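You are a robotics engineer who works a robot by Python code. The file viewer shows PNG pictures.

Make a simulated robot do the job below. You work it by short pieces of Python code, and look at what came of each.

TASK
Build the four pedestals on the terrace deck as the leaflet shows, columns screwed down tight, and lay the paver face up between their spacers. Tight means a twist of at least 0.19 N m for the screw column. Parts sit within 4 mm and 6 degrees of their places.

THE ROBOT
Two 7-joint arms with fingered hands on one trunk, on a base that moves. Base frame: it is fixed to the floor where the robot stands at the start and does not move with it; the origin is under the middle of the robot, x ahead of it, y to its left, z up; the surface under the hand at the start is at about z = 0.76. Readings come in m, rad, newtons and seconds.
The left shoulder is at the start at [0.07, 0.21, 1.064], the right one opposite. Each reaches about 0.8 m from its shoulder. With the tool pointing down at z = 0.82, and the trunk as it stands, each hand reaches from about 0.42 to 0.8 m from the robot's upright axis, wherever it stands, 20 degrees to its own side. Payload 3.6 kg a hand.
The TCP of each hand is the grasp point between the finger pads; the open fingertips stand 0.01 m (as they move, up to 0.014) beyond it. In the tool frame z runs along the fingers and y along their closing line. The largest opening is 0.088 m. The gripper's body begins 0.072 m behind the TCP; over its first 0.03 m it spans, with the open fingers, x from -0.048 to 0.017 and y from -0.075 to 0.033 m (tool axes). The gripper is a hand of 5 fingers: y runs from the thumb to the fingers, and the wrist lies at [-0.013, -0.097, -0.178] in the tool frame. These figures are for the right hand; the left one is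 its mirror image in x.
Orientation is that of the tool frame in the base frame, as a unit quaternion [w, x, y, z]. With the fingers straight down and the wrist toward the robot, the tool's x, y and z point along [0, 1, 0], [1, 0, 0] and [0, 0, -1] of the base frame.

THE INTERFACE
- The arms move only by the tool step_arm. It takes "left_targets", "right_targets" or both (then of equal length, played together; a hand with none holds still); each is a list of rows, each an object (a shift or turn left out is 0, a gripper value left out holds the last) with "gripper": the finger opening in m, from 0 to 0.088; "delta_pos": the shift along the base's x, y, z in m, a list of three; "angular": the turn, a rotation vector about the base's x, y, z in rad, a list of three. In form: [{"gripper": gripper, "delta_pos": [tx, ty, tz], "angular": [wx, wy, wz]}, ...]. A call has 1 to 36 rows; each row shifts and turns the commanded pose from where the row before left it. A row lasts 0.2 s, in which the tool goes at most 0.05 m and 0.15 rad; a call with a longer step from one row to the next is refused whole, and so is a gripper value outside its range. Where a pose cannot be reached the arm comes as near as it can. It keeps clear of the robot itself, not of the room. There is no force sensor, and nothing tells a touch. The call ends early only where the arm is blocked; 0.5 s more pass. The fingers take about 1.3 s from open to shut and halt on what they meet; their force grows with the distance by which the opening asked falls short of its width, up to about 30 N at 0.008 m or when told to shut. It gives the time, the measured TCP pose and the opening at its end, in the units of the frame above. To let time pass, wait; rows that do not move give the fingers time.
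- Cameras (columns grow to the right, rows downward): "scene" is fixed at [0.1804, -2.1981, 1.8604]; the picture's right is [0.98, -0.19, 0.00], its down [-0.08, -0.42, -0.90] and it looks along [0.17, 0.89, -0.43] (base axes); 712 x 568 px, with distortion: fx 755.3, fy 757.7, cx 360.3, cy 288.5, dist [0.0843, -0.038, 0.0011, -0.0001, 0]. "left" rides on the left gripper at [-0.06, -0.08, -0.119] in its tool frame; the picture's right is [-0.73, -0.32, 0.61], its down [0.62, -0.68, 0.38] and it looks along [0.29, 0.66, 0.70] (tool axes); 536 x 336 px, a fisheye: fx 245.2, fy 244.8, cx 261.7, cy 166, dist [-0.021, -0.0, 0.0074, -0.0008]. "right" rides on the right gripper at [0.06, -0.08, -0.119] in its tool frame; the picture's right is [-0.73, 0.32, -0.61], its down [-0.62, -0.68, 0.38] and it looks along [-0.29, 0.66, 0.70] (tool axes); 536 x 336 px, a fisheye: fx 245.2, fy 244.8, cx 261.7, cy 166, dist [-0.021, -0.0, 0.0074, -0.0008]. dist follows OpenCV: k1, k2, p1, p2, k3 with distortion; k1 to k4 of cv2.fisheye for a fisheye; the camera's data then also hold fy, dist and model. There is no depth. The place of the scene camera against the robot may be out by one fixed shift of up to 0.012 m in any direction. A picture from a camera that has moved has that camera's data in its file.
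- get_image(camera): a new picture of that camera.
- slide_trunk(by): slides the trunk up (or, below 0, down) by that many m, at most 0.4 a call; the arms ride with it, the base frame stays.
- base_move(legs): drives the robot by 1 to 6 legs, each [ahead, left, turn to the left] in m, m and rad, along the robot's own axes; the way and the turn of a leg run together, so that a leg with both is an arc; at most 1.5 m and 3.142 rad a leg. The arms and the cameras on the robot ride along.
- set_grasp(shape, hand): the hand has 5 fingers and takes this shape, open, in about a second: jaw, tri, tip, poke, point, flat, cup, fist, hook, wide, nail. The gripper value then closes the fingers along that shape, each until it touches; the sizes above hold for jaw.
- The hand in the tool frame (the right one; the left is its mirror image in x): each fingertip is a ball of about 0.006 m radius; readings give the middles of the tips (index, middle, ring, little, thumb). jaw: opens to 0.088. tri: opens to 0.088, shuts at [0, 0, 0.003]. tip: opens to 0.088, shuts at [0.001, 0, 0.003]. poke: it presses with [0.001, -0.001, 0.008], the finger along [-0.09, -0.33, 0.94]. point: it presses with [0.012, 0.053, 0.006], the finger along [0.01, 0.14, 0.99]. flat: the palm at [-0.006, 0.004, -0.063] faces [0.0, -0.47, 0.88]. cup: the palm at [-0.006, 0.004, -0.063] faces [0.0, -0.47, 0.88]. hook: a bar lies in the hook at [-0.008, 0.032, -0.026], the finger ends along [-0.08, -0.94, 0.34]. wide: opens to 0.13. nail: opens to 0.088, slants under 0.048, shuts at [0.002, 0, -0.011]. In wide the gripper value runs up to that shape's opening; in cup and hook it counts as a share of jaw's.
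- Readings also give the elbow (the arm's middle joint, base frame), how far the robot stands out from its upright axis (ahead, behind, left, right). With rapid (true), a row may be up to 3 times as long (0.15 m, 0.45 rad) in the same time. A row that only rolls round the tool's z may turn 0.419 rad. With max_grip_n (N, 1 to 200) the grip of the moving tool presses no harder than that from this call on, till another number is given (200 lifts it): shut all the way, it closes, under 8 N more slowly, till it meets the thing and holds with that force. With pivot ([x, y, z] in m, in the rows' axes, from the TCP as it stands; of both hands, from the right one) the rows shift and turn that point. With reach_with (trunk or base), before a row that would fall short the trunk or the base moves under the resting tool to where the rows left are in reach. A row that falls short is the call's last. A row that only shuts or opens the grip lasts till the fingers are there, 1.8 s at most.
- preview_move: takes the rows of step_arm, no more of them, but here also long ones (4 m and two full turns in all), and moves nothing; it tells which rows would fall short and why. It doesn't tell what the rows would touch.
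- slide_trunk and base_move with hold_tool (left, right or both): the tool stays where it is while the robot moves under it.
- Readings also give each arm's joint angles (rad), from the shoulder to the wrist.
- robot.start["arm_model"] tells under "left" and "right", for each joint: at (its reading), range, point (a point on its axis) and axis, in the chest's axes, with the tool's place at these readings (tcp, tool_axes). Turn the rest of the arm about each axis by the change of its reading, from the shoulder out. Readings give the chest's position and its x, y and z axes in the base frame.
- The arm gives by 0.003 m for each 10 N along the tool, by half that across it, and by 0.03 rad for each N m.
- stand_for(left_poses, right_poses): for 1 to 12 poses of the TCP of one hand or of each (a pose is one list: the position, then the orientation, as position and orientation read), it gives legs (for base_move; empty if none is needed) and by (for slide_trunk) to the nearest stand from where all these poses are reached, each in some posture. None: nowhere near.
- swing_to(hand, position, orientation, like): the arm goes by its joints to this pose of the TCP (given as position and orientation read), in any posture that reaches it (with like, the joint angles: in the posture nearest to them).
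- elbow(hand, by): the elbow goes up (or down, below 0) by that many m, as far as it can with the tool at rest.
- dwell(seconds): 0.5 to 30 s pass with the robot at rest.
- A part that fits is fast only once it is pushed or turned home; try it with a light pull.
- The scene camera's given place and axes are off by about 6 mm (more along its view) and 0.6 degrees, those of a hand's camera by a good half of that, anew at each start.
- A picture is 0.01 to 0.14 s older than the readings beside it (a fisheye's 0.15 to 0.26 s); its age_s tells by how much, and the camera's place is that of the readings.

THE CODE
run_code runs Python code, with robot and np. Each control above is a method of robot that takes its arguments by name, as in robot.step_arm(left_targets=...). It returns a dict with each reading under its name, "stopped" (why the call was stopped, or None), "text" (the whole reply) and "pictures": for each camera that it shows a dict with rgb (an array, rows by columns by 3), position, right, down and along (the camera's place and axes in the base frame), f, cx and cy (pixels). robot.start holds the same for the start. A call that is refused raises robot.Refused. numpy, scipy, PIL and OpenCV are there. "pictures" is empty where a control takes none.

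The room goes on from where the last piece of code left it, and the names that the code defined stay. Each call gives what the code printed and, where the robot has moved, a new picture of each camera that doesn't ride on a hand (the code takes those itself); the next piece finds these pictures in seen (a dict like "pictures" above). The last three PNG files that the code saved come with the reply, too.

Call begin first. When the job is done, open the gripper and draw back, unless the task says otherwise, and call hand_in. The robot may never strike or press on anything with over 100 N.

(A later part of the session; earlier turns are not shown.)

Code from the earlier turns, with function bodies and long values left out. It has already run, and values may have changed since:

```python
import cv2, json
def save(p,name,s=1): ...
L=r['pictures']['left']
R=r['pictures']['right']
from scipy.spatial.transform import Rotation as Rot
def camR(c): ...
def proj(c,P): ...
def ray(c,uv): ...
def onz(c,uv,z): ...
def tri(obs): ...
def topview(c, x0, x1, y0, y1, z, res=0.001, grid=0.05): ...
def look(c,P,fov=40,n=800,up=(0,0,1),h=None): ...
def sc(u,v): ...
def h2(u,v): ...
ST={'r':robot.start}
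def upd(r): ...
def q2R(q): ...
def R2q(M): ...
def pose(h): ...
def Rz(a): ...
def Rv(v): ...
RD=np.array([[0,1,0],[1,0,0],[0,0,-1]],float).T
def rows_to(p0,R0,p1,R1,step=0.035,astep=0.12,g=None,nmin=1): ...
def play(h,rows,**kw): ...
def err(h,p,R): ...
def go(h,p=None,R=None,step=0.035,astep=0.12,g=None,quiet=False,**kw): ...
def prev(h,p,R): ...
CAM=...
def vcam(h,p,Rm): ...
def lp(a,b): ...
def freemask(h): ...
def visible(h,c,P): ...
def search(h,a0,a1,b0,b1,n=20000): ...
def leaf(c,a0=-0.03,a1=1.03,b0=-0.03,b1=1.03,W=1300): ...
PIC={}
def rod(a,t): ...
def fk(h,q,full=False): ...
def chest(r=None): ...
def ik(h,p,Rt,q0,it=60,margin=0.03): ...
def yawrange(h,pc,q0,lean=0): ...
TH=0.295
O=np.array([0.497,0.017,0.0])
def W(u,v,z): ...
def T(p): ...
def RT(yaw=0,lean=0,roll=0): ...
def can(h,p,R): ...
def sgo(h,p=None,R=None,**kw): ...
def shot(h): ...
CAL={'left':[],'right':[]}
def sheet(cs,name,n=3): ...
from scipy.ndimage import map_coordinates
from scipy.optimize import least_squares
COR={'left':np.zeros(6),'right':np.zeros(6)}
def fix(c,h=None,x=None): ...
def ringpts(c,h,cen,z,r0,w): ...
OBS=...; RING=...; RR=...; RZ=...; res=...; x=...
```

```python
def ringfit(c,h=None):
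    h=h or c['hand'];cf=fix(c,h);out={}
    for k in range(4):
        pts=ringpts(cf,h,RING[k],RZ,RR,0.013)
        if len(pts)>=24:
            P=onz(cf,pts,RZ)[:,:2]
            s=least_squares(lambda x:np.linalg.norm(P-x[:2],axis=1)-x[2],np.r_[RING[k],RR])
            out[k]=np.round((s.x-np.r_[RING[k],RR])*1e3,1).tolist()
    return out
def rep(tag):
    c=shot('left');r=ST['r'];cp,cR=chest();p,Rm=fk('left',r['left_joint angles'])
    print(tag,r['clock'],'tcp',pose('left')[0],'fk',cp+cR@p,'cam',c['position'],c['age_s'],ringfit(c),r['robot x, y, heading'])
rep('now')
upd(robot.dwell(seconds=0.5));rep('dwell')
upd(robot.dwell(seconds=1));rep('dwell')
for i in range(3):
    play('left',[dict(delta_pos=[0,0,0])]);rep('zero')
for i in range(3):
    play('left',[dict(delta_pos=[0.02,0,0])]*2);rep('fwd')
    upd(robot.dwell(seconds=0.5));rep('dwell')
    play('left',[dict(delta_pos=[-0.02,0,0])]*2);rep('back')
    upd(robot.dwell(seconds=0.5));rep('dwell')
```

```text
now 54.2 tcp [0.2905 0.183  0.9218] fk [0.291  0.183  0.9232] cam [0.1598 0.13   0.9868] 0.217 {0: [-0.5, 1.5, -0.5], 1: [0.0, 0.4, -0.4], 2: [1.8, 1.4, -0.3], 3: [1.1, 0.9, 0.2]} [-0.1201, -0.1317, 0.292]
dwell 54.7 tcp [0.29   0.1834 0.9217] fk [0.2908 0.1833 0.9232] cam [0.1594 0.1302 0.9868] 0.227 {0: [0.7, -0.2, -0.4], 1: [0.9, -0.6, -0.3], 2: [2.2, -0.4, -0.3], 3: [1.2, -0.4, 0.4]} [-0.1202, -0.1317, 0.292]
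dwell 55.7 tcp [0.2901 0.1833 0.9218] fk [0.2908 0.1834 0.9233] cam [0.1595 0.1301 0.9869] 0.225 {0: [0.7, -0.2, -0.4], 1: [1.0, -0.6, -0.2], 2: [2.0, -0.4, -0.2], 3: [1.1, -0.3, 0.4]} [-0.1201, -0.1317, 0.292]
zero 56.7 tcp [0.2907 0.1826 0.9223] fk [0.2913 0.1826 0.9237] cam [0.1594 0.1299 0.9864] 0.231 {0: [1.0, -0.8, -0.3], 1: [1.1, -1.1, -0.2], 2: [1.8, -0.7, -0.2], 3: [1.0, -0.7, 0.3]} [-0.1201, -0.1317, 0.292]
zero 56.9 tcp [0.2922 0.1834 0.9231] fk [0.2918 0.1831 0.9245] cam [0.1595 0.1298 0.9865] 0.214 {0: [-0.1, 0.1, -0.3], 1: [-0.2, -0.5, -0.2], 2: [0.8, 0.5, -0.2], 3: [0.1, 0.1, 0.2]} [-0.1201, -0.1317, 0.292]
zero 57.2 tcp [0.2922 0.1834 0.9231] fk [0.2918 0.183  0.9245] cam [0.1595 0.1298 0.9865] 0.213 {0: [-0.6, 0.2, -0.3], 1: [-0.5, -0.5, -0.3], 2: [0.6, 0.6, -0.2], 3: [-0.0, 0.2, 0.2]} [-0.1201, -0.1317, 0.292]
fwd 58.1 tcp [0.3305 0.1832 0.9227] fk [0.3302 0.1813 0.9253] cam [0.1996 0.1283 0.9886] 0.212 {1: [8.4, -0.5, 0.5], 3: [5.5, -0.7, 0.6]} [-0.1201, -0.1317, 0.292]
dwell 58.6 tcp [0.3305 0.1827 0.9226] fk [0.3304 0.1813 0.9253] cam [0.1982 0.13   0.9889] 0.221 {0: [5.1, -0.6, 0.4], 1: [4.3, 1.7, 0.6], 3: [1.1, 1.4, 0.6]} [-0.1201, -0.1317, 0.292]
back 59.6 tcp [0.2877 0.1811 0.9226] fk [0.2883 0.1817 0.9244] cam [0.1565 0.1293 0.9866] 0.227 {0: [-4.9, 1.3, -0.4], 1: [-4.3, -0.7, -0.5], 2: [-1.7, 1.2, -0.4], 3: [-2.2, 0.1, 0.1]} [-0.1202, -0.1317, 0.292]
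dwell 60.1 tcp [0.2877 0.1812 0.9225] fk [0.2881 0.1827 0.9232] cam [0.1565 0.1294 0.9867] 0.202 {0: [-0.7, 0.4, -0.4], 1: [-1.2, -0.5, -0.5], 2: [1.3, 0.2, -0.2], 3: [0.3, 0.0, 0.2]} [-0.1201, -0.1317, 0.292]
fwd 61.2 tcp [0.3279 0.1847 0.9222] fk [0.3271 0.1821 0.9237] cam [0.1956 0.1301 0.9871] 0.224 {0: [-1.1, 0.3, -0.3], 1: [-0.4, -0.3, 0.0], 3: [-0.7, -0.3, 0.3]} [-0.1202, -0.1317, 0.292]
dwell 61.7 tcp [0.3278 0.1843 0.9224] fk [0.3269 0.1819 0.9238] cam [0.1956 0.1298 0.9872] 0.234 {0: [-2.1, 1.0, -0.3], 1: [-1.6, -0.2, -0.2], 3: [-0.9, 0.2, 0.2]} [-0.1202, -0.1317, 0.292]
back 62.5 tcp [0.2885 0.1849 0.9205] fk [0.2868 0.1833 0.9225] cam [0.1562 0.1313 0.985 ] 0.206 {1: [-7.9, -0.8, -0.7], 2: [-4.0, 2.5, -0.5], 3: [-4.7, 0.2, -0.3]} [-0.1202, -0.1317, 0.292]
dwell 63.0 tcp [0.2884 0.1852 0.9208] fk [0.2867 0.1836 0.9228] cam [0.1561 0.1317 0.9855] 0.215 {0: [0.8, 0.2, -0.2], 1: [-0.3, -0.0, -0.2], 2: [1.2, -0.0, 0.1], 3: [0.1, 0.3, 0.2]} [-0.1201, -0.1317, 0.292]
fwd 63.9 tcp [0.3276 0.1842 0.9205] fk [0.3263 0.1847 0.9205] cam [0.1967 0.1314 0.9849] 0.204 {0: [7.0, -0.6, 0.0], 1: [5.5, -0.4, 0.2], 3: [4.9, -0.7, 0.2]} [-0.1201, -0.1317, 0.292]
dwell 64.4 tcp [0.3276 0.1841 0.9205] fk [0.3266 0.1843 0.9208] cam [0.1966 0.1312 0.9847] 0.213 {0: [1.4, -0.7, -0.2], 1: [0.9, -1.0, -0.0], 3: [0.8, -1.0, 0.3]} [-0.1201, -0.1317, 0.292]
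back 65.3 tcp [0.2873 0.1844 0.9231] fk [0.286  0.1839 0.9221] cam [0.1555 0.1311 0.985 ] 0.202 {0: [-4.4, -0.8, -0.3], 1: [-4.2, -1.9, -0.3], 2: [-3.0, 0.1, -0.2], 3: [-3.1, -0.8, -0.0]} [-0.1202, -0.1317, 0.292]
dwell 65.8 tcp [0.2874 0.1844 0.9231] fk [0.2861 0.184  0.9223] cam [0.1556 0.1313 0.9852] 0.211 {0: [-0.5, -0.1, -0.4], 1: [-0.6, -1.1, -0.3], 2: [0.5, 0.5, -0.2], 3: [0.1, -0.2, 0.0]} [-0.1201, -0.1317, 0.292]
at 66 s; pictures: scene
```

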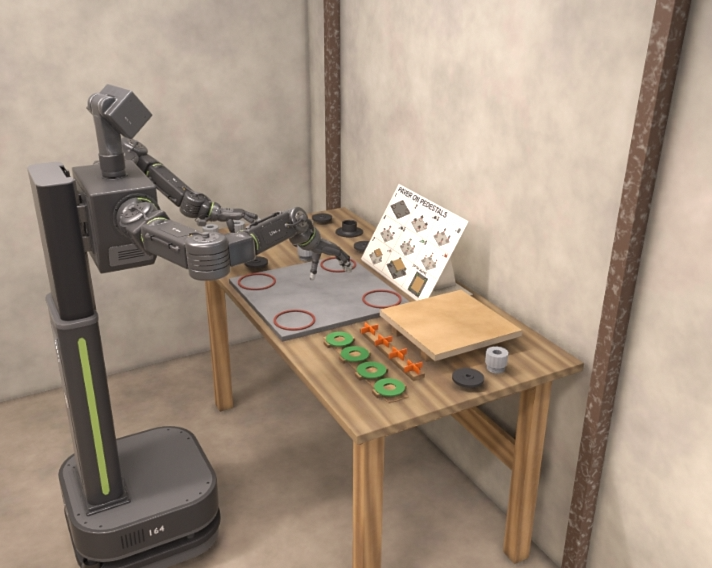

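```python
def shot(h,wait=0.5):
    if wait: upd(robot.dwell(seconds=wait))
    c=robot.get_image(camera=h)['pictures'][h]
    if h!='scene': c['hand']=h;c['tcp'],c['tR']=pose(h);c['state']={k:v for k,v in ST['r'].items() if k!='pictures'};c=fix(c)
    return c
CAL={'left':[],'right':[]};LOG=[]
PL=[(-0.08,0.25,0.98,0,0),(-0.10,0.21,0.89,0,5),(-0.10,0.21,0.89,30,5),(0.0,0.18,0.92,-20,15),(0.0,0.1,0.95,-50,10),(-0.05,0.04,0.88,-70,0),(-0.15,0.10,0.86,-40,0),(-0.02,0.02,0.98,-30,0),(0.02,0.02,0.88,-10,20),(-0.15,0.05,0.95,-10,25),(-0.13,0.15,0.85,0,0),(-0.15,0.22,0.92,-20,30)]
for h,s_ in(('left',1),('right',-1)):
    cp_,cR_=pose(h)
    for (u,v,z,yaw,lean) in PL:
        p=W(u,s_*v,z);Rm=RT(s_*yaw,lean)
        if not can(h,p,Rm)[0]: print('skip');continue
        play(h,rows_to(cp_,cR_,p,Rm));cp_,cR_=p,Rm
        c=shot(h,0.8);CAL[h].append(c);e=err(h,p,Rm);print(h,np.round(e[0]*1e3,1),np.round(np.degrees(e[1]),2))
        c['cmd']=(p,Rm)
    sgo(h,W(-0.12,s_*0.35,1.02),RT(0,5))
def bundle():
    global RING,RZ,RR,OBS
    for it,w in enumerate((0.014,0.013)):
        OBS=[]
        for h in CAL:
            for i,c in enumerate(CAL[h]):
                cf=fix(c,h)
                for k in range(4):
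                    pts=ringpts(cf,h,RING[k],RZ,RR,w)
                    if len(pts)>=10:OBS.append((h,i,k,pts))
        s=least_squares(res,np.r_[RING.ravel(),RZ,RR,COR['left'],COR['right']],loss='soft_l1',f_scale=1.0,x_scale=0.001)
        x=s.x;RING=x[:8].reshape(4,2);RZ,RR=x[8:10];COR['left']=x[10:16];COR['right']=x[16:22]
    print(len(OBS),RING.ravel(),RZ,RR,COR,np.sqrt(np.mean(s.fun**2)))
    print([ (h[0],i,k,round(float(np.sqrt(np.mean(o**2))),1)) for (h,i,k,p),o in zip(OBS,res(x,True))])
bundle()
```

```text
left [1.3 1.8 2.1] [0.   0.   0.07]
left [-0.2  1.7  2.2] [ 0.01 -0.   -0.02]
left [-1.8  1.4  2.2] [-0.09 -0.09  0.01]
left [-1.5  2.8  1.7] [-0.08  0.12 -0.  ]
left [-3.5  1.1  3.2] [-0.01  0.08  0.22]
left [-1.  -0.4  0.1] [-0.33 -0.11  0.29]
left [-1.3  1.   2.9] [-0.03  0.25  0.16]
left [-2.9  1.5  1.4] [0.09 0.07 0.3 ]
left [0.3 1.1 1.5] [-0.05 -0.18  0.23]
left [ 0.2  1.1 -2.3] [-0.15  0.03  0.06]
left [-0.1 -0.1  2.4] [0.04 0.25 0.23]
left [-2.3 -0.6  2.9] [ 0.15 -0.08 -0.21]
left at [0.2807 0.3137 1.0211] err mm [-0.3  3.3 -1.1] deg [-0.1  0.2  0.5] grip 0.0878 t 98.2
right [-0.3 -2.5  1.8] [-0.09  0.07  0.32]
right [-1.2 -3.1  3.6] [-0.07 -0.1   0.13]
right [-0.7 -2.6  2.4] [ 0.18  0.12 -0.09]
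right [-2.  -5.1  0.6] [-0.17 -0.24  0.2 ]
right [-1.1 -1.5  0.9] [-0.02 -0.3   0.15]
right [-1.  -1.7 -1.7] [-0.01 -0.46 -0.  ]
right [-1.2 -3.  -1.1] [ 0.26 -0.32  0.  ]
right [-1.3 -3.6  0.6] [-0.19 -0.17 -0.18]
right [-0.8 -0.6 -1.8] [-0.1  -0.18 -0.1 ]
right [-2.9 -3.5 -0.7] [ 0.07 -0.14  0.28]
right [-3.9 -4.5  0.3] [-0.14 -0.18  0.23]
right [-2.3 -5.1  0.2] [-0.11 -0.35  0.16]
right at [ 0.4819 -0.3549  1.0191] err mm [2.  2.1 0.9] deg [ 0.3 -0.  -0.3] grip 0.0876 t 129.8
71 [ 0.6866 -0.0859  0.5952  0.2049  0.3955 -0.1775  0.3041  0.1131] 0.7816685988104227 0.059207819983527775 {'left': array([-0.0013, -0.0009,  0.0012,  0.0017,  0.0018,  0.0001]), 'right': array([ 0.0013,  0.001 , -0.0032,  0.0001, -0.0036, -0.0066])} 0.579123976345902
[('l', 0, 0, 0.2), ('l', 0, 1, 0.3), ('l', 0, 3, 0.3), ('l', 1, 1, 0.7), ('l', 1, 3, 0.2), ('l', 2, 1, 0.3), ('l', 2, 3, 0.3), ('l', 3, 0, 0.4), ('l', 3, 1, 0.2), ('l', 3, 3, 0.5), ('l', 4, 0, 1.3), ('l', 4, 1, 0.8), ('l', 4, 2, 0.9), ('l', 4, 3, 0.8), ('l', 5, 1, 0.4), ('l', 5, 2, 0.4), ('l', 5, 3, 0.3), ('l', 6, 0, 0.4), ('l', 6, 2, 0.3), ('l', 6, 3, 0.5), ('l', 7, 0, 1.1), ('l', 7, 1, 0.6), ('l', 7, 2, 0.8), ('l', 8, 0, 0.8), ('l', 8, 1, 0.4), ('l', 9, 0, 0.5), ('l', 9, 1, 0.3), ('l', 9, 2, 0.8), ('l', 9, 3, 0.7), ('l', 10, 1, 0.2), ('l', 10, 3, 0.3), ('l', 11, 0, 0.7), ('l', 11, 1, 0.4), ('l', 11, 2, 0.1), ('l', 11, 3, 0.4), ('r', 0, 0, 0.5), ('r', 0, 1, 0.9), ('r', 0, 2, 0.7), ('r', 1, 0, 0.5), ('r', 1, 1, 0.4), ('r', 1, 2, 0.5), ('r', 2, 0, 0.4), ('r', 2, 2, 0.7), ('r', 3, 0, 0.4), ('r', 3, 1, 0.5), ('r', 3, 2, 0.8), ('r', 4, 0, 1.0), ('r', 4, 1, 0.3), ('r', 4, 2, 0.6), ('r', 4, 3, 0.3), ('r', 5, 0, 0.3), ('r', 5, 2, 0.6), ('r', 5, 3, 0.6), ('r', 6, 1, 0.6), ('r', 6, 2, 0.3), ('r', 6, 3, 0.3), ('r', 7, 0, 0.9), ('r', 7, 1, 1.2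), ('r', 7, 3, 0.7), ('r', 8, 0, 0.8), ('r', 8, 1, 0.5), ('r', 9, 0, 0.3), ('r', 9, 1, 0.4), ('r', 9, 2, 0.3), ('r', 9, 3, 0.2), ('r', 10, 0, 0.6), ('r', 10, 2, 0.5), ('r', 11, 0, 0.5), ('r', 11, 1, 0.4), ('r', 11, 2, 0.9), ('r', 11, 3, 0.5)]
at 130 s; pictures: scene
```

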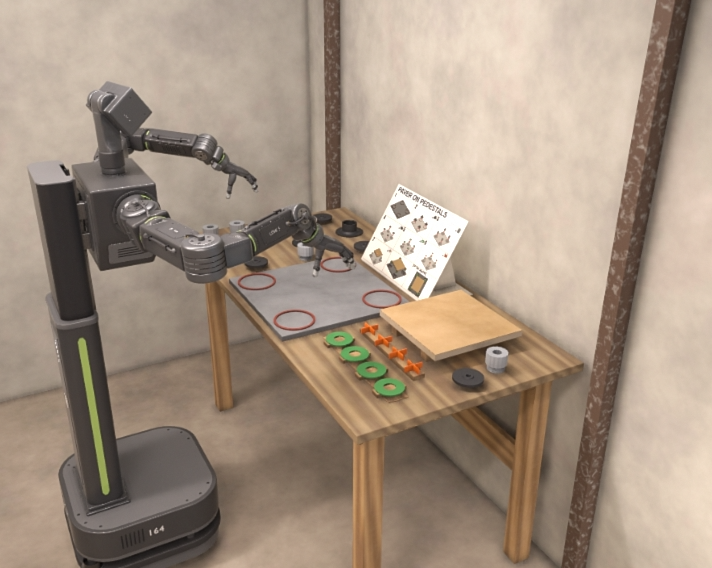

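```python
def avgR(Ms): return Rot.from_matrix(np.array(Ms)).mean().as_matrix()
for h in CAL:
    CAM[h]=(np.mean([c['tR'].T@(c['raw'][0]-c['tcp']) for c in CAL[h]],0),avgR([c['raw'][1]@c['tR'] for c in CAL[h]]))
    print(h,CAM[h][0],np.std([c['tR'].T@(c['raw'][0]-c['tcp']) for c in CAL[h]],0),np.degrees(np.std([Rot.from_matrix(CAM[h][1].T@c['raw'][1]@c['tR']).as_rotvec() for c in CAL[h]],0)))
def srcs(c):
    h=c['hand'];st=c['state'];cp,cR=chest(st);p,Rm=fk(h,st[h+'_joint angles'])
    Rc=c['raw'][1].T@CAM[h][1];Rc=avgR([Rc])
    d={'tcp':(c['tcp'],c['tR']),'cam':(c['raw'][0]-Rc@CAM[h][0],Rc),'fk':(cp+cR@p,cR@Rm)}
    if 'cmd' in c:d['cmd']=c['cmd']
    return d
CAL0={h:list(CAL[h]) for h in CAL}
for names in(['tcp'],['cam'],['fk'],['cmd'],['tcp','cam'],['tcp','cam','fk'],['tcp','cam','fk','cmd']):
    for h in CAL:
        SS=[srcs(c) for c in CAL0[h]];CAL[h]=[]
        off={n:np.mean([s_[n][0]-s_['tcp'][0] for s_ in SS],0) for n in names}
        for c,s_ in zip(CAL0[h],SS):
            p=np.mean([s_[n][0]-off[n] for n in names],0);Rm=avgR([s_[n][1] for n in names])
            c=dict(c);c['raw']=(p+Rm@CAM[h][0],CAM[h][1]@Rm.T);CAL[h].append(c)
    s=least_squares(res,np.r_[RING.ravel(),RZ,RR,COR['left'],COR['right']],loss='soft_l1',f_scale=1.0,x_scale=0.001)
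    print(names,np.sqrt(np.mean(s.fun**2)),s.x[8:],off)
CAL=CAL0
```

```text
left [-0.0601 -0.0792 -0.1197] [0.0005 0.0008 0.0008] [0.0568 0.0615 0.0825]
right [ 0.0605 -0.0795 -0.1195] [0.001  0.0009 0.0004] [0.0566 0.0844 0.072 ]
['tcp'] 0.639337495884558 [ 0.7802  0.0593 -0.0013  0.0003  0.0017  0.0004 -0.0016  0.0014  0.0008  0.0018 -0.0031  0.0013 -0.0032 -0.0068] {'tcp': array([0., 0., 0.])}
['cam'] 0.5759464342576421 [ 0.7816  0.0592 -0.0013 -0.001   0.0011  0.0016  0.0017  0.0001  0.0013  0.0009 -0.0032  0.0002 -0.0036 -0.0066] {'cam': array([0.0001, 0.0002, 0.0001])}
['fk'] 0.6986785503773569 [ 0.78    0.059  -0.0003  0.0002  0.0033  0.0005 -0.0023  0.0008 -0.0006  0.0014 -0.0023  0.0039 -0.0052 -0.0061] {'fk': array([-0.0012, -0.    ,  0.0004])}
['cmd'] 1.0036297180635911 [ 0.7764  0.0594  0.0022  0.0031  0.0038 -0.001   0.0038  0.     -0.0018  0.0017 -0.0007  0.0036 -0.0017 -0.0075] {'cmd': array([-0.0016, -0.0031,  0.0004])}
['tcp', 'cam'] 0.4576773709121405 [ 0.781   0.0592 -0.0013 -0.0003  0.0014  0.001   0.0001  0.0008  0.001   0.0013 -0.0032  0.0008 -0.0035 -0.0067] {'tcp': array([0., 0., 0.]), 'cam': array([0.0001, 0.0002, 0.0001])}
['tcp', 'cam', 'fk'] 0.39914587391671874 [ 0.7807  0.0592 -0.001  -0.0002  0.002   0.0008 -0.0008  0.0007  0.0005  0.0014 -0.0029  0.0018 -0.0041 -0.0066] {'tcp': array([0., 0., 0.]), 'cam': array([0.0001, 0.0002, 0.0001]), 'fk': array([-0.0012, -0.    ,  0.0004])}
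['tcp', 'cam', 'fk', 'cmd'] 0.4116302993562585 [ 0.7796  0.0592 -0.0002  0.0006  0.0025  0.0005  0.0003  0.0006 -0.0001  0.0015 -0.0023  0.0021 -0.0035 -0.0067] {'tcp': array([0., 0., 0.]), 'cam': array([0.0001, 0.0002, 0.0001]), 'fk': array([-0.0012, -0.    ,  0.0004]), 'cmd': array([-0.0016, -0.0031,  0.0004])}
at 130 s; pictures: none, as the robot has not moved
```

```python
FKO={}
for h in CAL:
    d=[];w=[]
    for c in CAL[h]:
        s_=srcs(c);cR=chest(c['state'])[1];pm=(s_['tcp'][0]+s_['cam'][0])/2;Rm=avgR([s_['tcp'][1],s_['cam'][1]])
        d.append(cR.T@(pm-s_['fk'][0]));w.append(Rot.from_matrix(s_['fk'][1].T@Rm).as_rotvec())
    FKO[h]=(np.mean(d,0),Rv(np.mean(w,0)));print(h,np.mean(d,0),np.std(d,0),np.mean(w,0))
def fkpose(h,st=None):
    st=st or ST['r'];cp,cR=chest(st);p,Rm=fk(h,st[h+'_joint angles']);return cp+cR@(p+FKO[h][0]),avgR([cR@Rm@FKO[h][1]])
def fuse(c):
    h=c['hand'];s_=srcs(c);f=fkpose(h,c['state'])
    p=(s_['tcp'][0]+s_['cam'][0]+f[0])/3;Rm=avgR([s_['tcp'][1],s_['cam'][1],f[1]])
    c=dict(c);c['P']=p;c['Rm']=Rm;c['raw0']=c['raw'];c['raw']=(p+Rm@CAM[h][0],CAM[h][1]@Rm.T);return fix(c)
CAL={h:[fuse(c) for c in CAL0[h]] for h in CAL0}
bundle()
O=np.r_[RING.mean(0),0];d1=(RING[0]-RING[2]+RING[1]-RING[3]);d2=(RING[1]-RING[0]+RING[3]-RING[2])
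TH=(np.arctan2(d1[1],d1[0])+np.arctan2(-d2[0],d2[1]))/2;print(O,TH,[T(np.r_[r_,0]) for r_ in RING])
def pose0(h):
    r=ST['r'];return np.array(r[h+'_position']),q2R(r[h+'_orientation'])
def pose(h):
    a=pose0(h);b=fkpose(h);return (a[0]+b[0])/2,avgR([a[1],b[1]])
def shot(h,wait=0.7):
    if wait: upd(robot.dwell(seconds=wait))
    c=robot.get_image(camera=h)['pictures'][h]
    if h!='scene': c['hand']=h;c['tcp'],c['tR']=pose0(h);c['state']={k:v for k,v in ST['r'].items() if k!='pictures'};c=fuse(fix(c))
    return c
def vcam(h,p,Rm):
    c=dict(CAL[h][0]);c['raw']=(np.array(p)+Rm@CAM[h][0],CAM[h][1]@Rm.T);return fix(c)
def Wn(P): return O+np.asarray(P,float)@Rz(TH).T
def tv(c,u0,u1,v0,v1,z,res=0.001,grid=0.05):
    c=dict(c);c['position']=T(c['position'])
    for k in('right','down','along'):c[k]=c[k]@Rz(TH)
    return topview(c,u0,u1,v0,v1,z,res,grid)
def basepos():
    x,y,a=ST['r']['robot x, y, heading'];p=T([x,y,0]);return np.array([p[0],p[1],np.degrees(a-TH)])
def stand(u,v,hd=0,**kw):
    x,y,a=ST['r']['robot x, y, heading'];d=Rz(-a)@(W(u,v,0)-[x,y,0]);da=TH+np.radians(hd)-a
    legs=[[float(d[0]),float(d[1]),0.0]]
    if abs(da)>0.012:legs.append([0.0,0.0,float(da)])
    r=upd(robot.base_move(legs=legs,**kw));print('base',basepos().round(3));return r
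print(basepos())
stand(-0.66,0.30)
SV=[]
for (u,v,z,yaw,lean) in [(-0.17,0.66,1.02,0,0),(-0.12,0.52,1.0,0,0),(0.0,0.62,1.0,0,10),(0.03,0.45,1.0,0,10),(-0.05,0.5,1.0,40,10),(-0.2,0.45,0.98,30,10)]:
    if sgo('left',W(u,v,z),RT(yaw,lean)): SV.append(shot('left'))
sheet([tv(c,-0.3,0.35,0.15,0.8,0.765,0.00125,0.1) for c in SV],'a.png')
```

```text
left [ 0.001   0.     -0.0011] [0.0007 0.0007 0.0009] [ 0.0012  0.0008 -0.0007]
right [ 0.0012 -0.0002 -0.0004] [0.0009 0.0009 0.0008] [0.0009 0.0003 0.0005]
71 [ 0.6861 -0.0867  0.5949  0.2041  0.3951 -0.1778  0.304   0.1129] 0.7806642775329197 0.05915464311478605 {'left': array([-0.001 , -0.0001,  0.0021,  0.0003, -0.0008,  0.0009]), 'right': array([ 0.0005,  0.0015, -0.0029,  0.0014, -0.0042, -0.0066])} 0.3989225187032726
[('l', 0, 0, 0.5), ('l', 0, 1, 0.4), ('l', 0, 3, 0.5), ('l', 1, 1, 0.4), ('l', 1, 3, 0.3), ('l', 2, 1, 0.2), ('l', 2, 3, 0.4), ('l', 3, 0, 0.2), ('l', 3, 1, 0.3), ('l', 3, 3, 0.1), ('l', 4, 0, 0.4), ('l', 4, 1, 0.2), ('l', 4, 2, 0.2), ('l', 4, 3, 0.2), ('l', 5, 1, 0.1), ('l', 5, 2, 0.4), ('l', 5, 3, 0.1), ('l', 6, 0, 0.4), ('l', 6, 2, 0.1), ('l', 6, 3, 0.2), ('l', 7, 0, 0.6), ('l', 7, 1, 0.4), ('l', 7, 2, 0.5), ('l', 8, 0, 0.4), ('l', 8, 1, 0.3), ('l', 9, 0, 0.5), ('l', 9, 1, 0.3), ('l', 9, 2, 0.4), ('l', 9, 3, 0.4), ('l', 10, 1, 0.7), ('l', 10, 3, 0.7), ('l', 11, 0, 0.7), ('l', 11, 1, 0.3), ('l', 11, 2, 0.1), ('l', 11, 3, 0.2), ('r', 0, 0, 0.4), ('r', 0, 1, 0.7), ('r', 0, 2, 0.5), ('r', 1, 0, 0.6), ('r', 1, 1, 0.2), ('r', 1, 2, 0.5), ('r', 2, 0, 0.2), ('r', 2, 2, 0.4), ('r', 3, 0, 0.3), ('r', 3, 1, 0.5), ('r', 3, 2, 0.7), ('r', 4, 0, 0.8), ('r', 4, 1, 0.4), ('r', 4, 2, 0.5), ('r', 4, 3, 0.5), ('r', 5, 0, 0.4), ('r', 5, 2, 0.3), ('r', 5, 3, 0.2), ('r', 6, 1, 0.4), ('r', 6, 2, 0.3), ('r', 6, 3, 0.2), ('r', 7,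 0, 0.4), ('r', 7, 1, 0.5), ('r', 7, 3, 0.2), ('r', 8, 0, 0.6), ('r', 8, 1, 0.4), ('r', 9, 0, 0.3), ('r', 9, 1, 0.3), ('r', 9, 2, 0.1), ('r', 9, 3, 0.2), ('r', 10, 0, 0.3), ('r', 10, 2, 0.2), ('r', 11, 0, 0.3), ('r', 11, 1, 0.4), ('r', 11, 2, 0.3), ('r', 11, 3, 0.1)]
[0.495  0.0131 0.    ] 0.30381792581350864 [array([ 0.1525, -0.1524,  0.    ]), array([0.1524, 0.1524, 0.    ]), array([-0.1524, -0.1523,  0.    ]), array([-0.1524,  0.1524,  0.    ])]
[-0.6304  0.0458 -0.6771]
base [-0.659  0.299 -0.62 ]
left at [0.1373 0.5908 1.0226] err mm [-2.   1.2 -2.6] deg [0.2 0.2 0.2] grip 0.0878 t 133.2
left at [0.2253 0.4758 0.999 ] err mm [-0.3 -2.4  1. ] deg [ 0.  -0.  -0.1] grip 0.0878 t 135.4
left at [0.308  0.6059 0.9985] err mm [ 1.5 -1.2  1.5] deg [ 0.2 -0.3 -0.1] grip 0.0878 t 137.7
left at [0.3865 0.4491 1.0006] err mm [ 2.5  2.4 -0.6] deg [0.  0.1 0.1] grip 0.0878 t 140.0
left at [0.2995 0.4762 1.0008] err mm [-1.8 -0.9 -0.8] deg [0.1 0.2 0. ] grip 0.0878 t 142.4
left at [0.1692 0.3819 0.9774] err mm [0.3 0.8 2.6] deg [-0.2 -0.1 -0.4] grip 0.0878 t 144.7
at 145 s; pictures: scene, a.png
```

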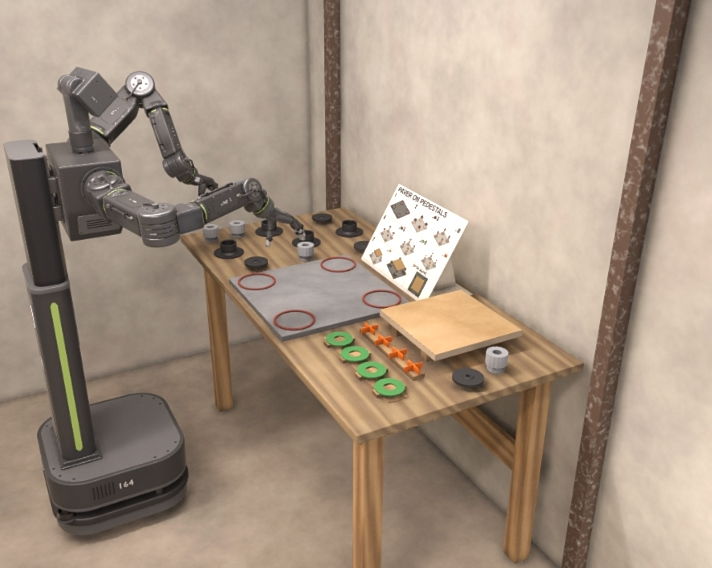

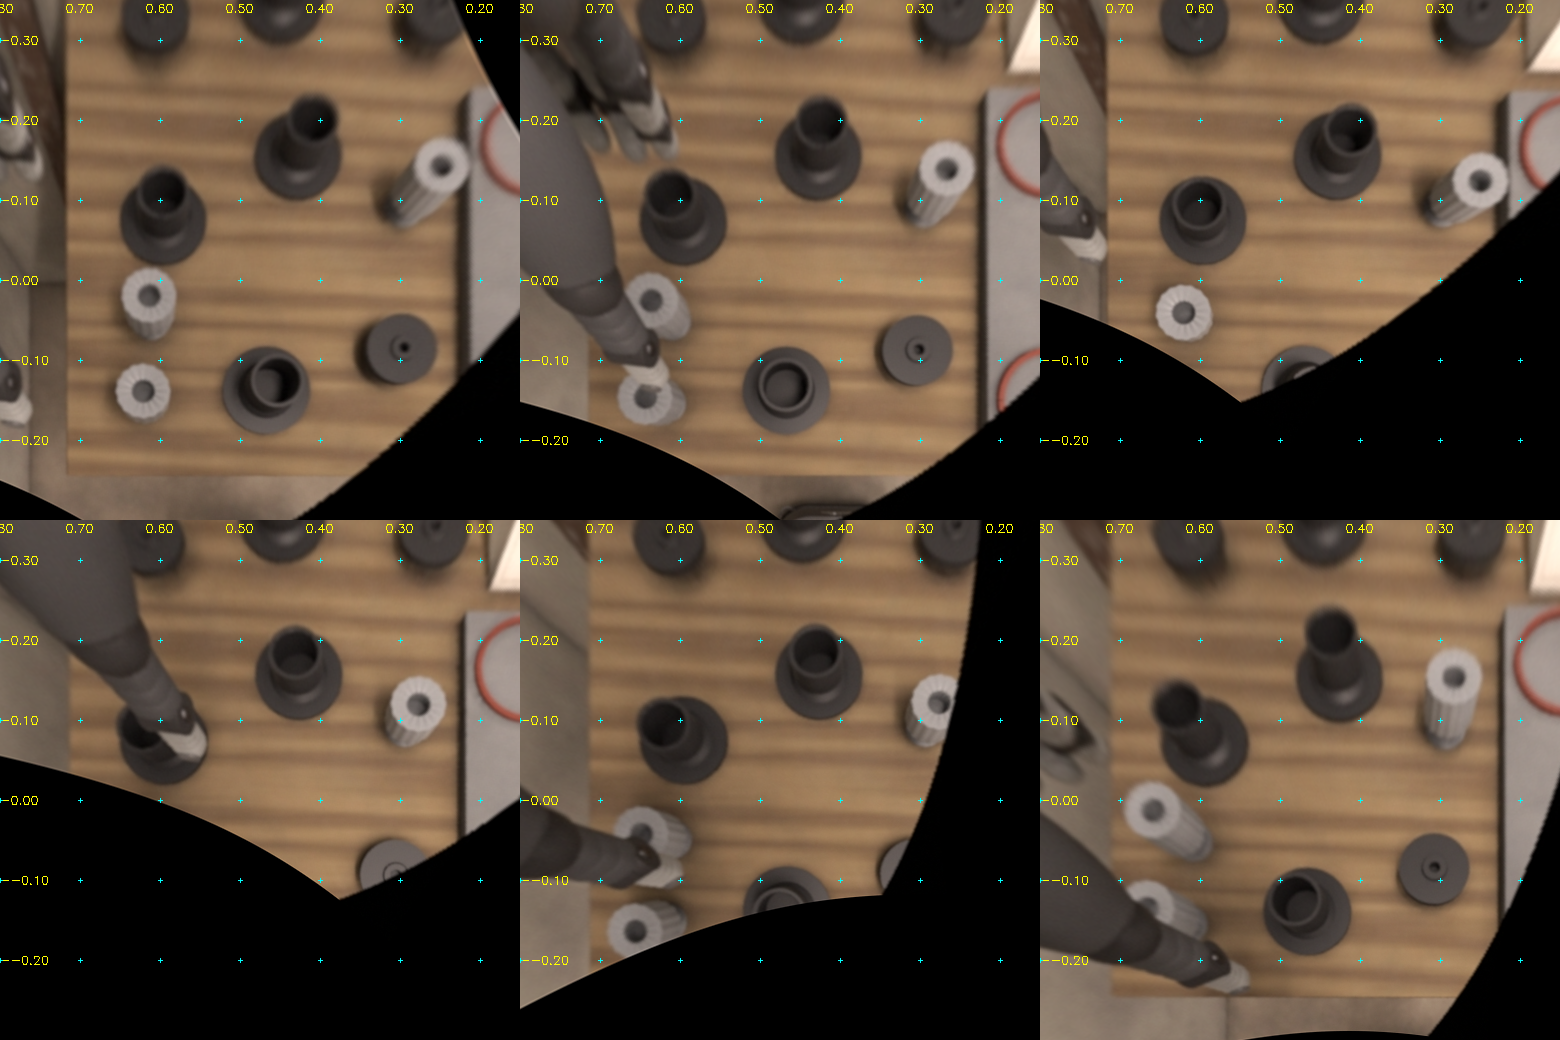

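```python
sgo('left',W(-0.15,0.70,1.03),RT(0,5))
CU=[]
for (u,v,z,yaw,lean) in [(-0.02,0.15,0.87,25,10),(0.0,0.16,0.83,40,25),(-0.08,0.2,0.86,50,20),(0.08,0.25,0.92,20,10),(-0.05,0.33,0.92,50,10)]:
    if sgo('right',W(u,v,z),RT(yaw,lean)): CU.append(shot('right'))
sheet(CU,'a.png')
ims=[]
for c in CU[:4]:
    for P in([0.09,0.293,0.80],[-0.09,0.305,0.78],[0.155,0.427,0.79]):
        d=np.linalg.norm(W(*P)-c['position']);ims.append(look(c,W(*P),np.degrees(0.14/d),400)['rgb'])
sheet(ims,'b.png')
```

```text
left at [0.1435 0.6393 1.0327] err mm [-1.1 -3.1 -2.7] deg [ 0.1 -0.1 -0.1] grip 0.0878 t 148.1
right at [0.4347 0.1519 0.8696] err mm [-3.7 -1.7  0.4] deg [ 0.2 -0.1 -0. ] grip 0.0876 t 151.0
right at [0.444  0.1646 0.8301] err mm [ 3.1  1.2 -0.1] deg [-0.1 -0.1  0.1] grip 0.0876 t 153.0
right at [0.3551 0.1804 0.8622] err mm [ 3.7 -0.3 -2.2] deg [0.  0.3 0. ] grip 0.0876 t 154.9
right at [0.4977 0.2768 0.9198] err mm [-1.1 -1.2  0.2] deg [-0.4 -0.2 -0.1] grip 0.0876 t 157.4
right at [0.349  0.3121 0.9198] err mm [-0.4  1.   0.2] deg [ 0.1 -0.   0.1] grip 0.0876 t 159.9
at 161 s; pictures: scene, a.png, b.png
```

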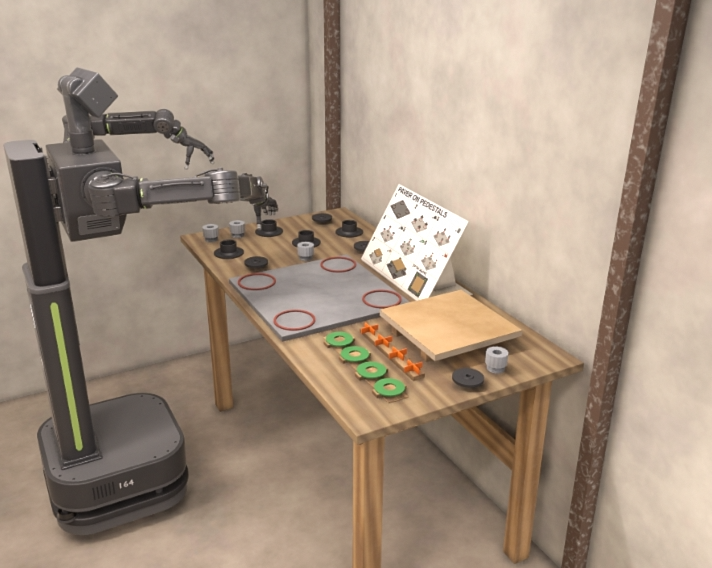

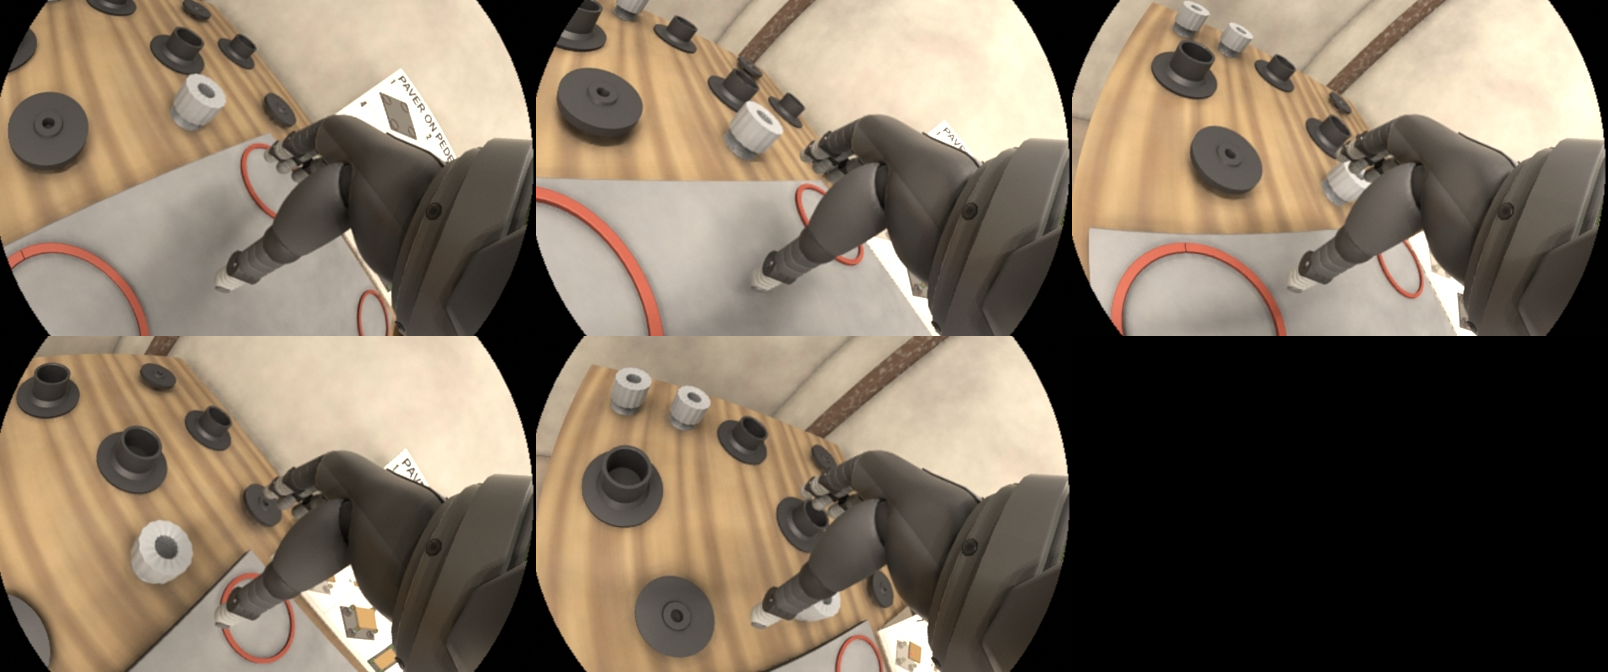

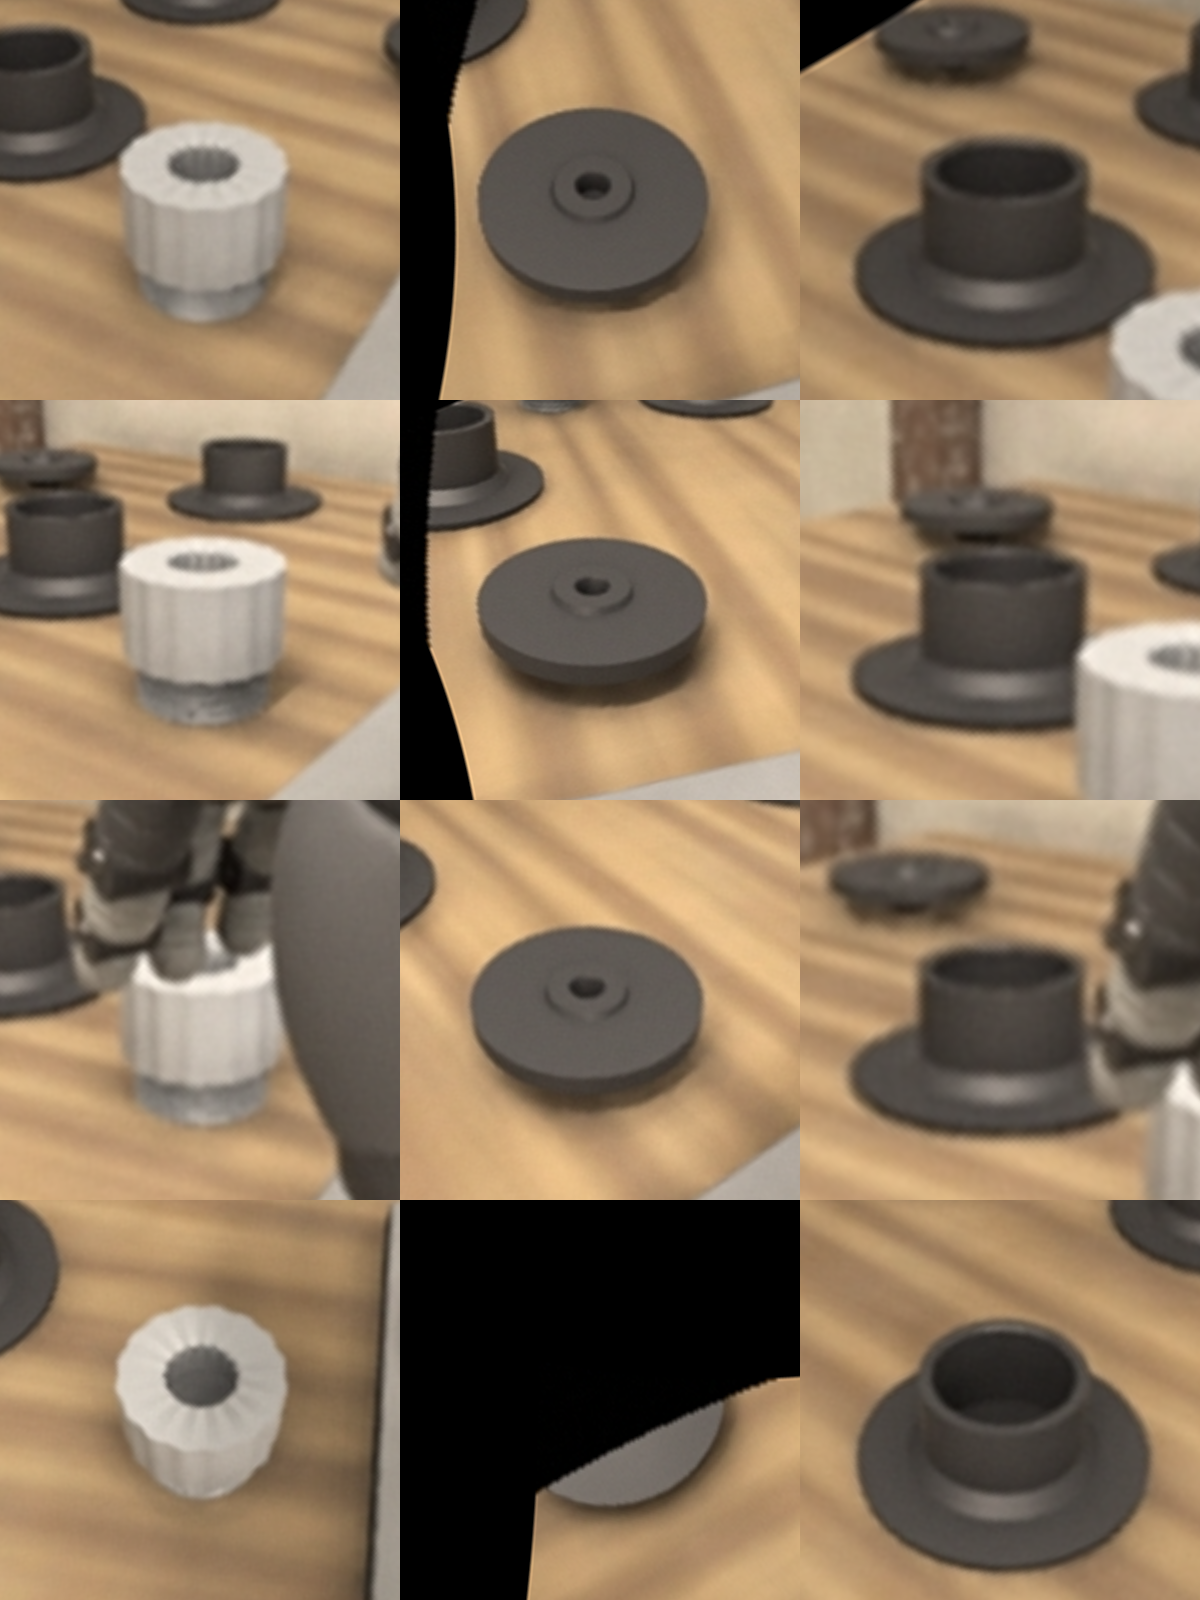

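```python
from scipy.ndimage import gaussian_filter
def gimg(c):
    if 'fl' not in c: c['fl']=np.sqrt(c['rgb'].astype(np.float32)+4)*12
    return c['fl']
def edge_search(c,uv,nrm,w):
    im=gimg(c);s=np.arange(-w-1,w+1.01,0.25)
    X=uv[:,0,None]+nrm[:,0,None]*s;Y=uv[:,1,None]+nrm[:,1,None]*s
    V=cv2.remap(im,X.astype(np.float32),Y.astype(np.float32),cv2.INTER_CUBIC)
    G=np.linalg.norm(V[:,4:]-V[:,:-4],axis=2);ss=s[2:-2]
    Gw=G*np.exp(-0.5*(ss/(1.5*w))**2);k=Gw.argmax(1);n=len(k);ar=np.arange(n)
    ok=(k>1)&(k<G.shape[1]-2);k=np.clip(k,2,G.shape[1]-3)
    a,b,d=G[ar,k-2],G[ar,k],G[ar,k+2];den=a-2*b+d;off=np.where(den<-1e-6,0.5*(a-d)/np.minimum(den,-1e-6),0)
    return ss[k]+np.clip(off,-1,1)*0.5,b*ok
def occl(P,cam,cen,cyls):
    t=np.linspace(0.0015,0.12,80);d=cam-P;d/=np.linalg.norm(d,axis=1)[:,None]
    Q=P[:,None]+d[:,None]*t[None,:,None];r=np.hypot(Q[...,0]-cen[0],Q[...,1]-cen[1]);o=np.zeros(len(P),bool)
    for(rr,z0,z1) in cyls:o|=((r<rr-3e-4)&(Q[...,2]>z0+2e-4)&(Q[...,2]<z1-2e-4)).any(1)
    return o
def circ(p,r,z,a): return np.c_[p['u']+r*np.cos(a),p['v']+r*np.sin(a),np.full(len(a),z)]
def fitrev(cams,model,p0,free,ws=(4,2.5,1.5),gmin=8,mask=True,others=(),verbose=True):
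    p=dict(p0)
    for w in ws:
        obs=[];cs,cyls=model(p)
        for ci,c in enumerate(cams):
            cam=T(c['position']);a=np.arange(0,2*np.pi,2*np.pi/60);ac=np.arctan2(cam[1]-p['v'],cam[0]-p['u']);D=np.hypot(cam[1]-p['v'],cam[0]-p['u'])
            for j,(r,z,mode) in enumerate(cs):
                near=np.cos(a-ac)*D>r
                aa=a[~near] if mode=='far' else a[near] if mode=='near' else a
                if len(aa)==0:continue
                P=circ(p,r,z,aa);ok=~occl(P,cam,(p['u'],p['v']),cyls)
                for cen,cy in others: ok&=~occl(P,cam,cen,cy)
                if mask is True: ok&=visible(c['hand'],c,Wn(P))
                elif mask is not None and mask is not False: ok&=mask(c,Wn(P))
                aa=aa[ok]
                if len(aa)<3:continue
                uv=proj(c,Wn(circ(p,r,z,aa)));t=proj(c,Wn(circ(p,r,z,aa+0.01)))-uv;t/=np.linalg.norm(t,axis=1)[:,None];n=np.c_[t[:,1],-t[:,0]]
                s,g=edge_search(c,uv,n,w);k=g>gmin
                if k.sum()>=3:obs.append((ci,j,aa[k],uv[k]+n[k]*s[k,None],n[k],np.minimum(g[k]/25,1)))
        def f(x):
            q=dict(p);q.update(zip(free,x));cs,_=model(q)
            return np.concatenate([((proj(cams[ci],Wn(circ(q,cs[j][0],cs[j][1],aa)))-e)*n).sum(1)*g for ci,j,aa,e,n,g in obs]+[(np.array(x)-[p0[k] for k in free])/0.01])
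        s=least_squares(f,[p[k] for k in free],loss='cauchy',f_scale=0.5,x_scale=0.001);p.update(zip(free,map(float,s.x)))
    p['n']=len(s.fun);p['med']=float(np.median(np.abs(s.fun)))
    if verbose:print({k:round(p[k],4) for k in list(free)+['n','med']})
    return p
def overlay(c,model,p,size=0.14,n=400,z=None):
    cs,cyls=model(p);z=np.mean([x[1] for x in cs]) if z is None else z;P=W(p['u'],p['v'],z)
    d=np.linalg.norm(P-c['position']);up=(0,0,1) if abs((P-c['position'])[2])/d<0.95 else Rz(TH)[:,0]
    v=look(c,P,np.degrees(size/d),n,up=up);im=v['rgb'].copy()
    for r,zz,mode in cs:
        a=np.arange(0,2*np.pi,2*np.pi/40);Q=circ(p,r,zz,a);Q=Q[~occl(Q,T(c['position']),(p['u'],p['v']),cyls)]
        if len(Q):
            for x in proj(v,Wn(Q)):cv2.circle(im,(int(round(x[0])),int(round(x[1]))),1,(0,255,255),-1)
    return im
def mbase(p):
    z=p['z'];return [(p['rf'],z+p['hf'],'far'),(p['rf'],z,'near'),(p['rc'],z+p['h'],'far'),(p['ri'],z+p['h'],'all')],[(p['rf'],z,z+p['hf']),(p['rc'],z,z+p['h'])]
def mcol(p):
    z=p['z'];return [(p['r'],z+p['h'],'far'),(p['rh'],z+p['h'],'all'),(p['r'],z+p['hs'],'near'),(p['rs'],z,'near')],[(p['r'],z+p['hs'],z+p['h']),(p['rs'],z,z+p['hs'])]
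def mhead(p):
    z=p['z'];return [(p['r'],z+p['h'],'far'),(p['r'],z+p['h']-p['t'],'near'),(p['rb'],z+p['h']+p['hb'],'all'),(p['rh'],z+p['h']+p['hb'],'all')],[(p['r'],z+p['h']-p['t'],z+p['h'])]
ALL=CU+SV
PB=fitrev(ALL,mbase,dict(u=-0.137,v=0.467,z=0.76,rf=0.052,hf=0.004,rc=0.029,ri=0.0245,h=0.045),['u','v','z','rf','hf','rc','ri','h'])
PC=fitrev(ALL,mcol,dict(u=0.092,v=0.293,z=0.76,r=0.0285,rh=0.012,rs=0.023,h=0.058,hs=0.018),['u','v','z','r','rh','rs','h','hs'])
PH=fitrev(ALL,mhead,dict(u=-0.092,v=0.307,z=0.76,r=0.04,h=0.026,t=0.008,rb=0.014,hb=0.004,rh=0.006),['u','v','r','h','t','rb','hb','rh'])
sheet([overlay(c,m,p) for c in (CU[1],CU[2],CU[3],CU[4]) for m,p in((mbase,PB),(mcol,PC),(mhead,PH))],'a.png')
```

```text
{'u': -0.1372, 'v': 0.4677, 'z': 0.7609, 'rf': 0.0549, 'hf': 0.0032, 'rc': 0.0304, 'ri': 0.0248, 'h': 0.0398, 'n': 806, 'med': 0.2047}
{'u': 0.0926, 'v': 0.2936, 'z': 0.762, 'r': 0.0297, 'rh': 0.0118, 'rs': 0.0245, 'h': 0.0514, 'hs': 0.0184, 'n': 1199, 'med': 0.2436}
{'u': -0.0919, 'v': 0.3101, 'r': 0.042, 'h': 0.0204, 't': -0.0003, 'rb': 0.0138, 'hb': 0.0028, 'rh': 0.0061, 'n': 1122, 'med': 0.2227}
at 161 s; pictures: a.png
```

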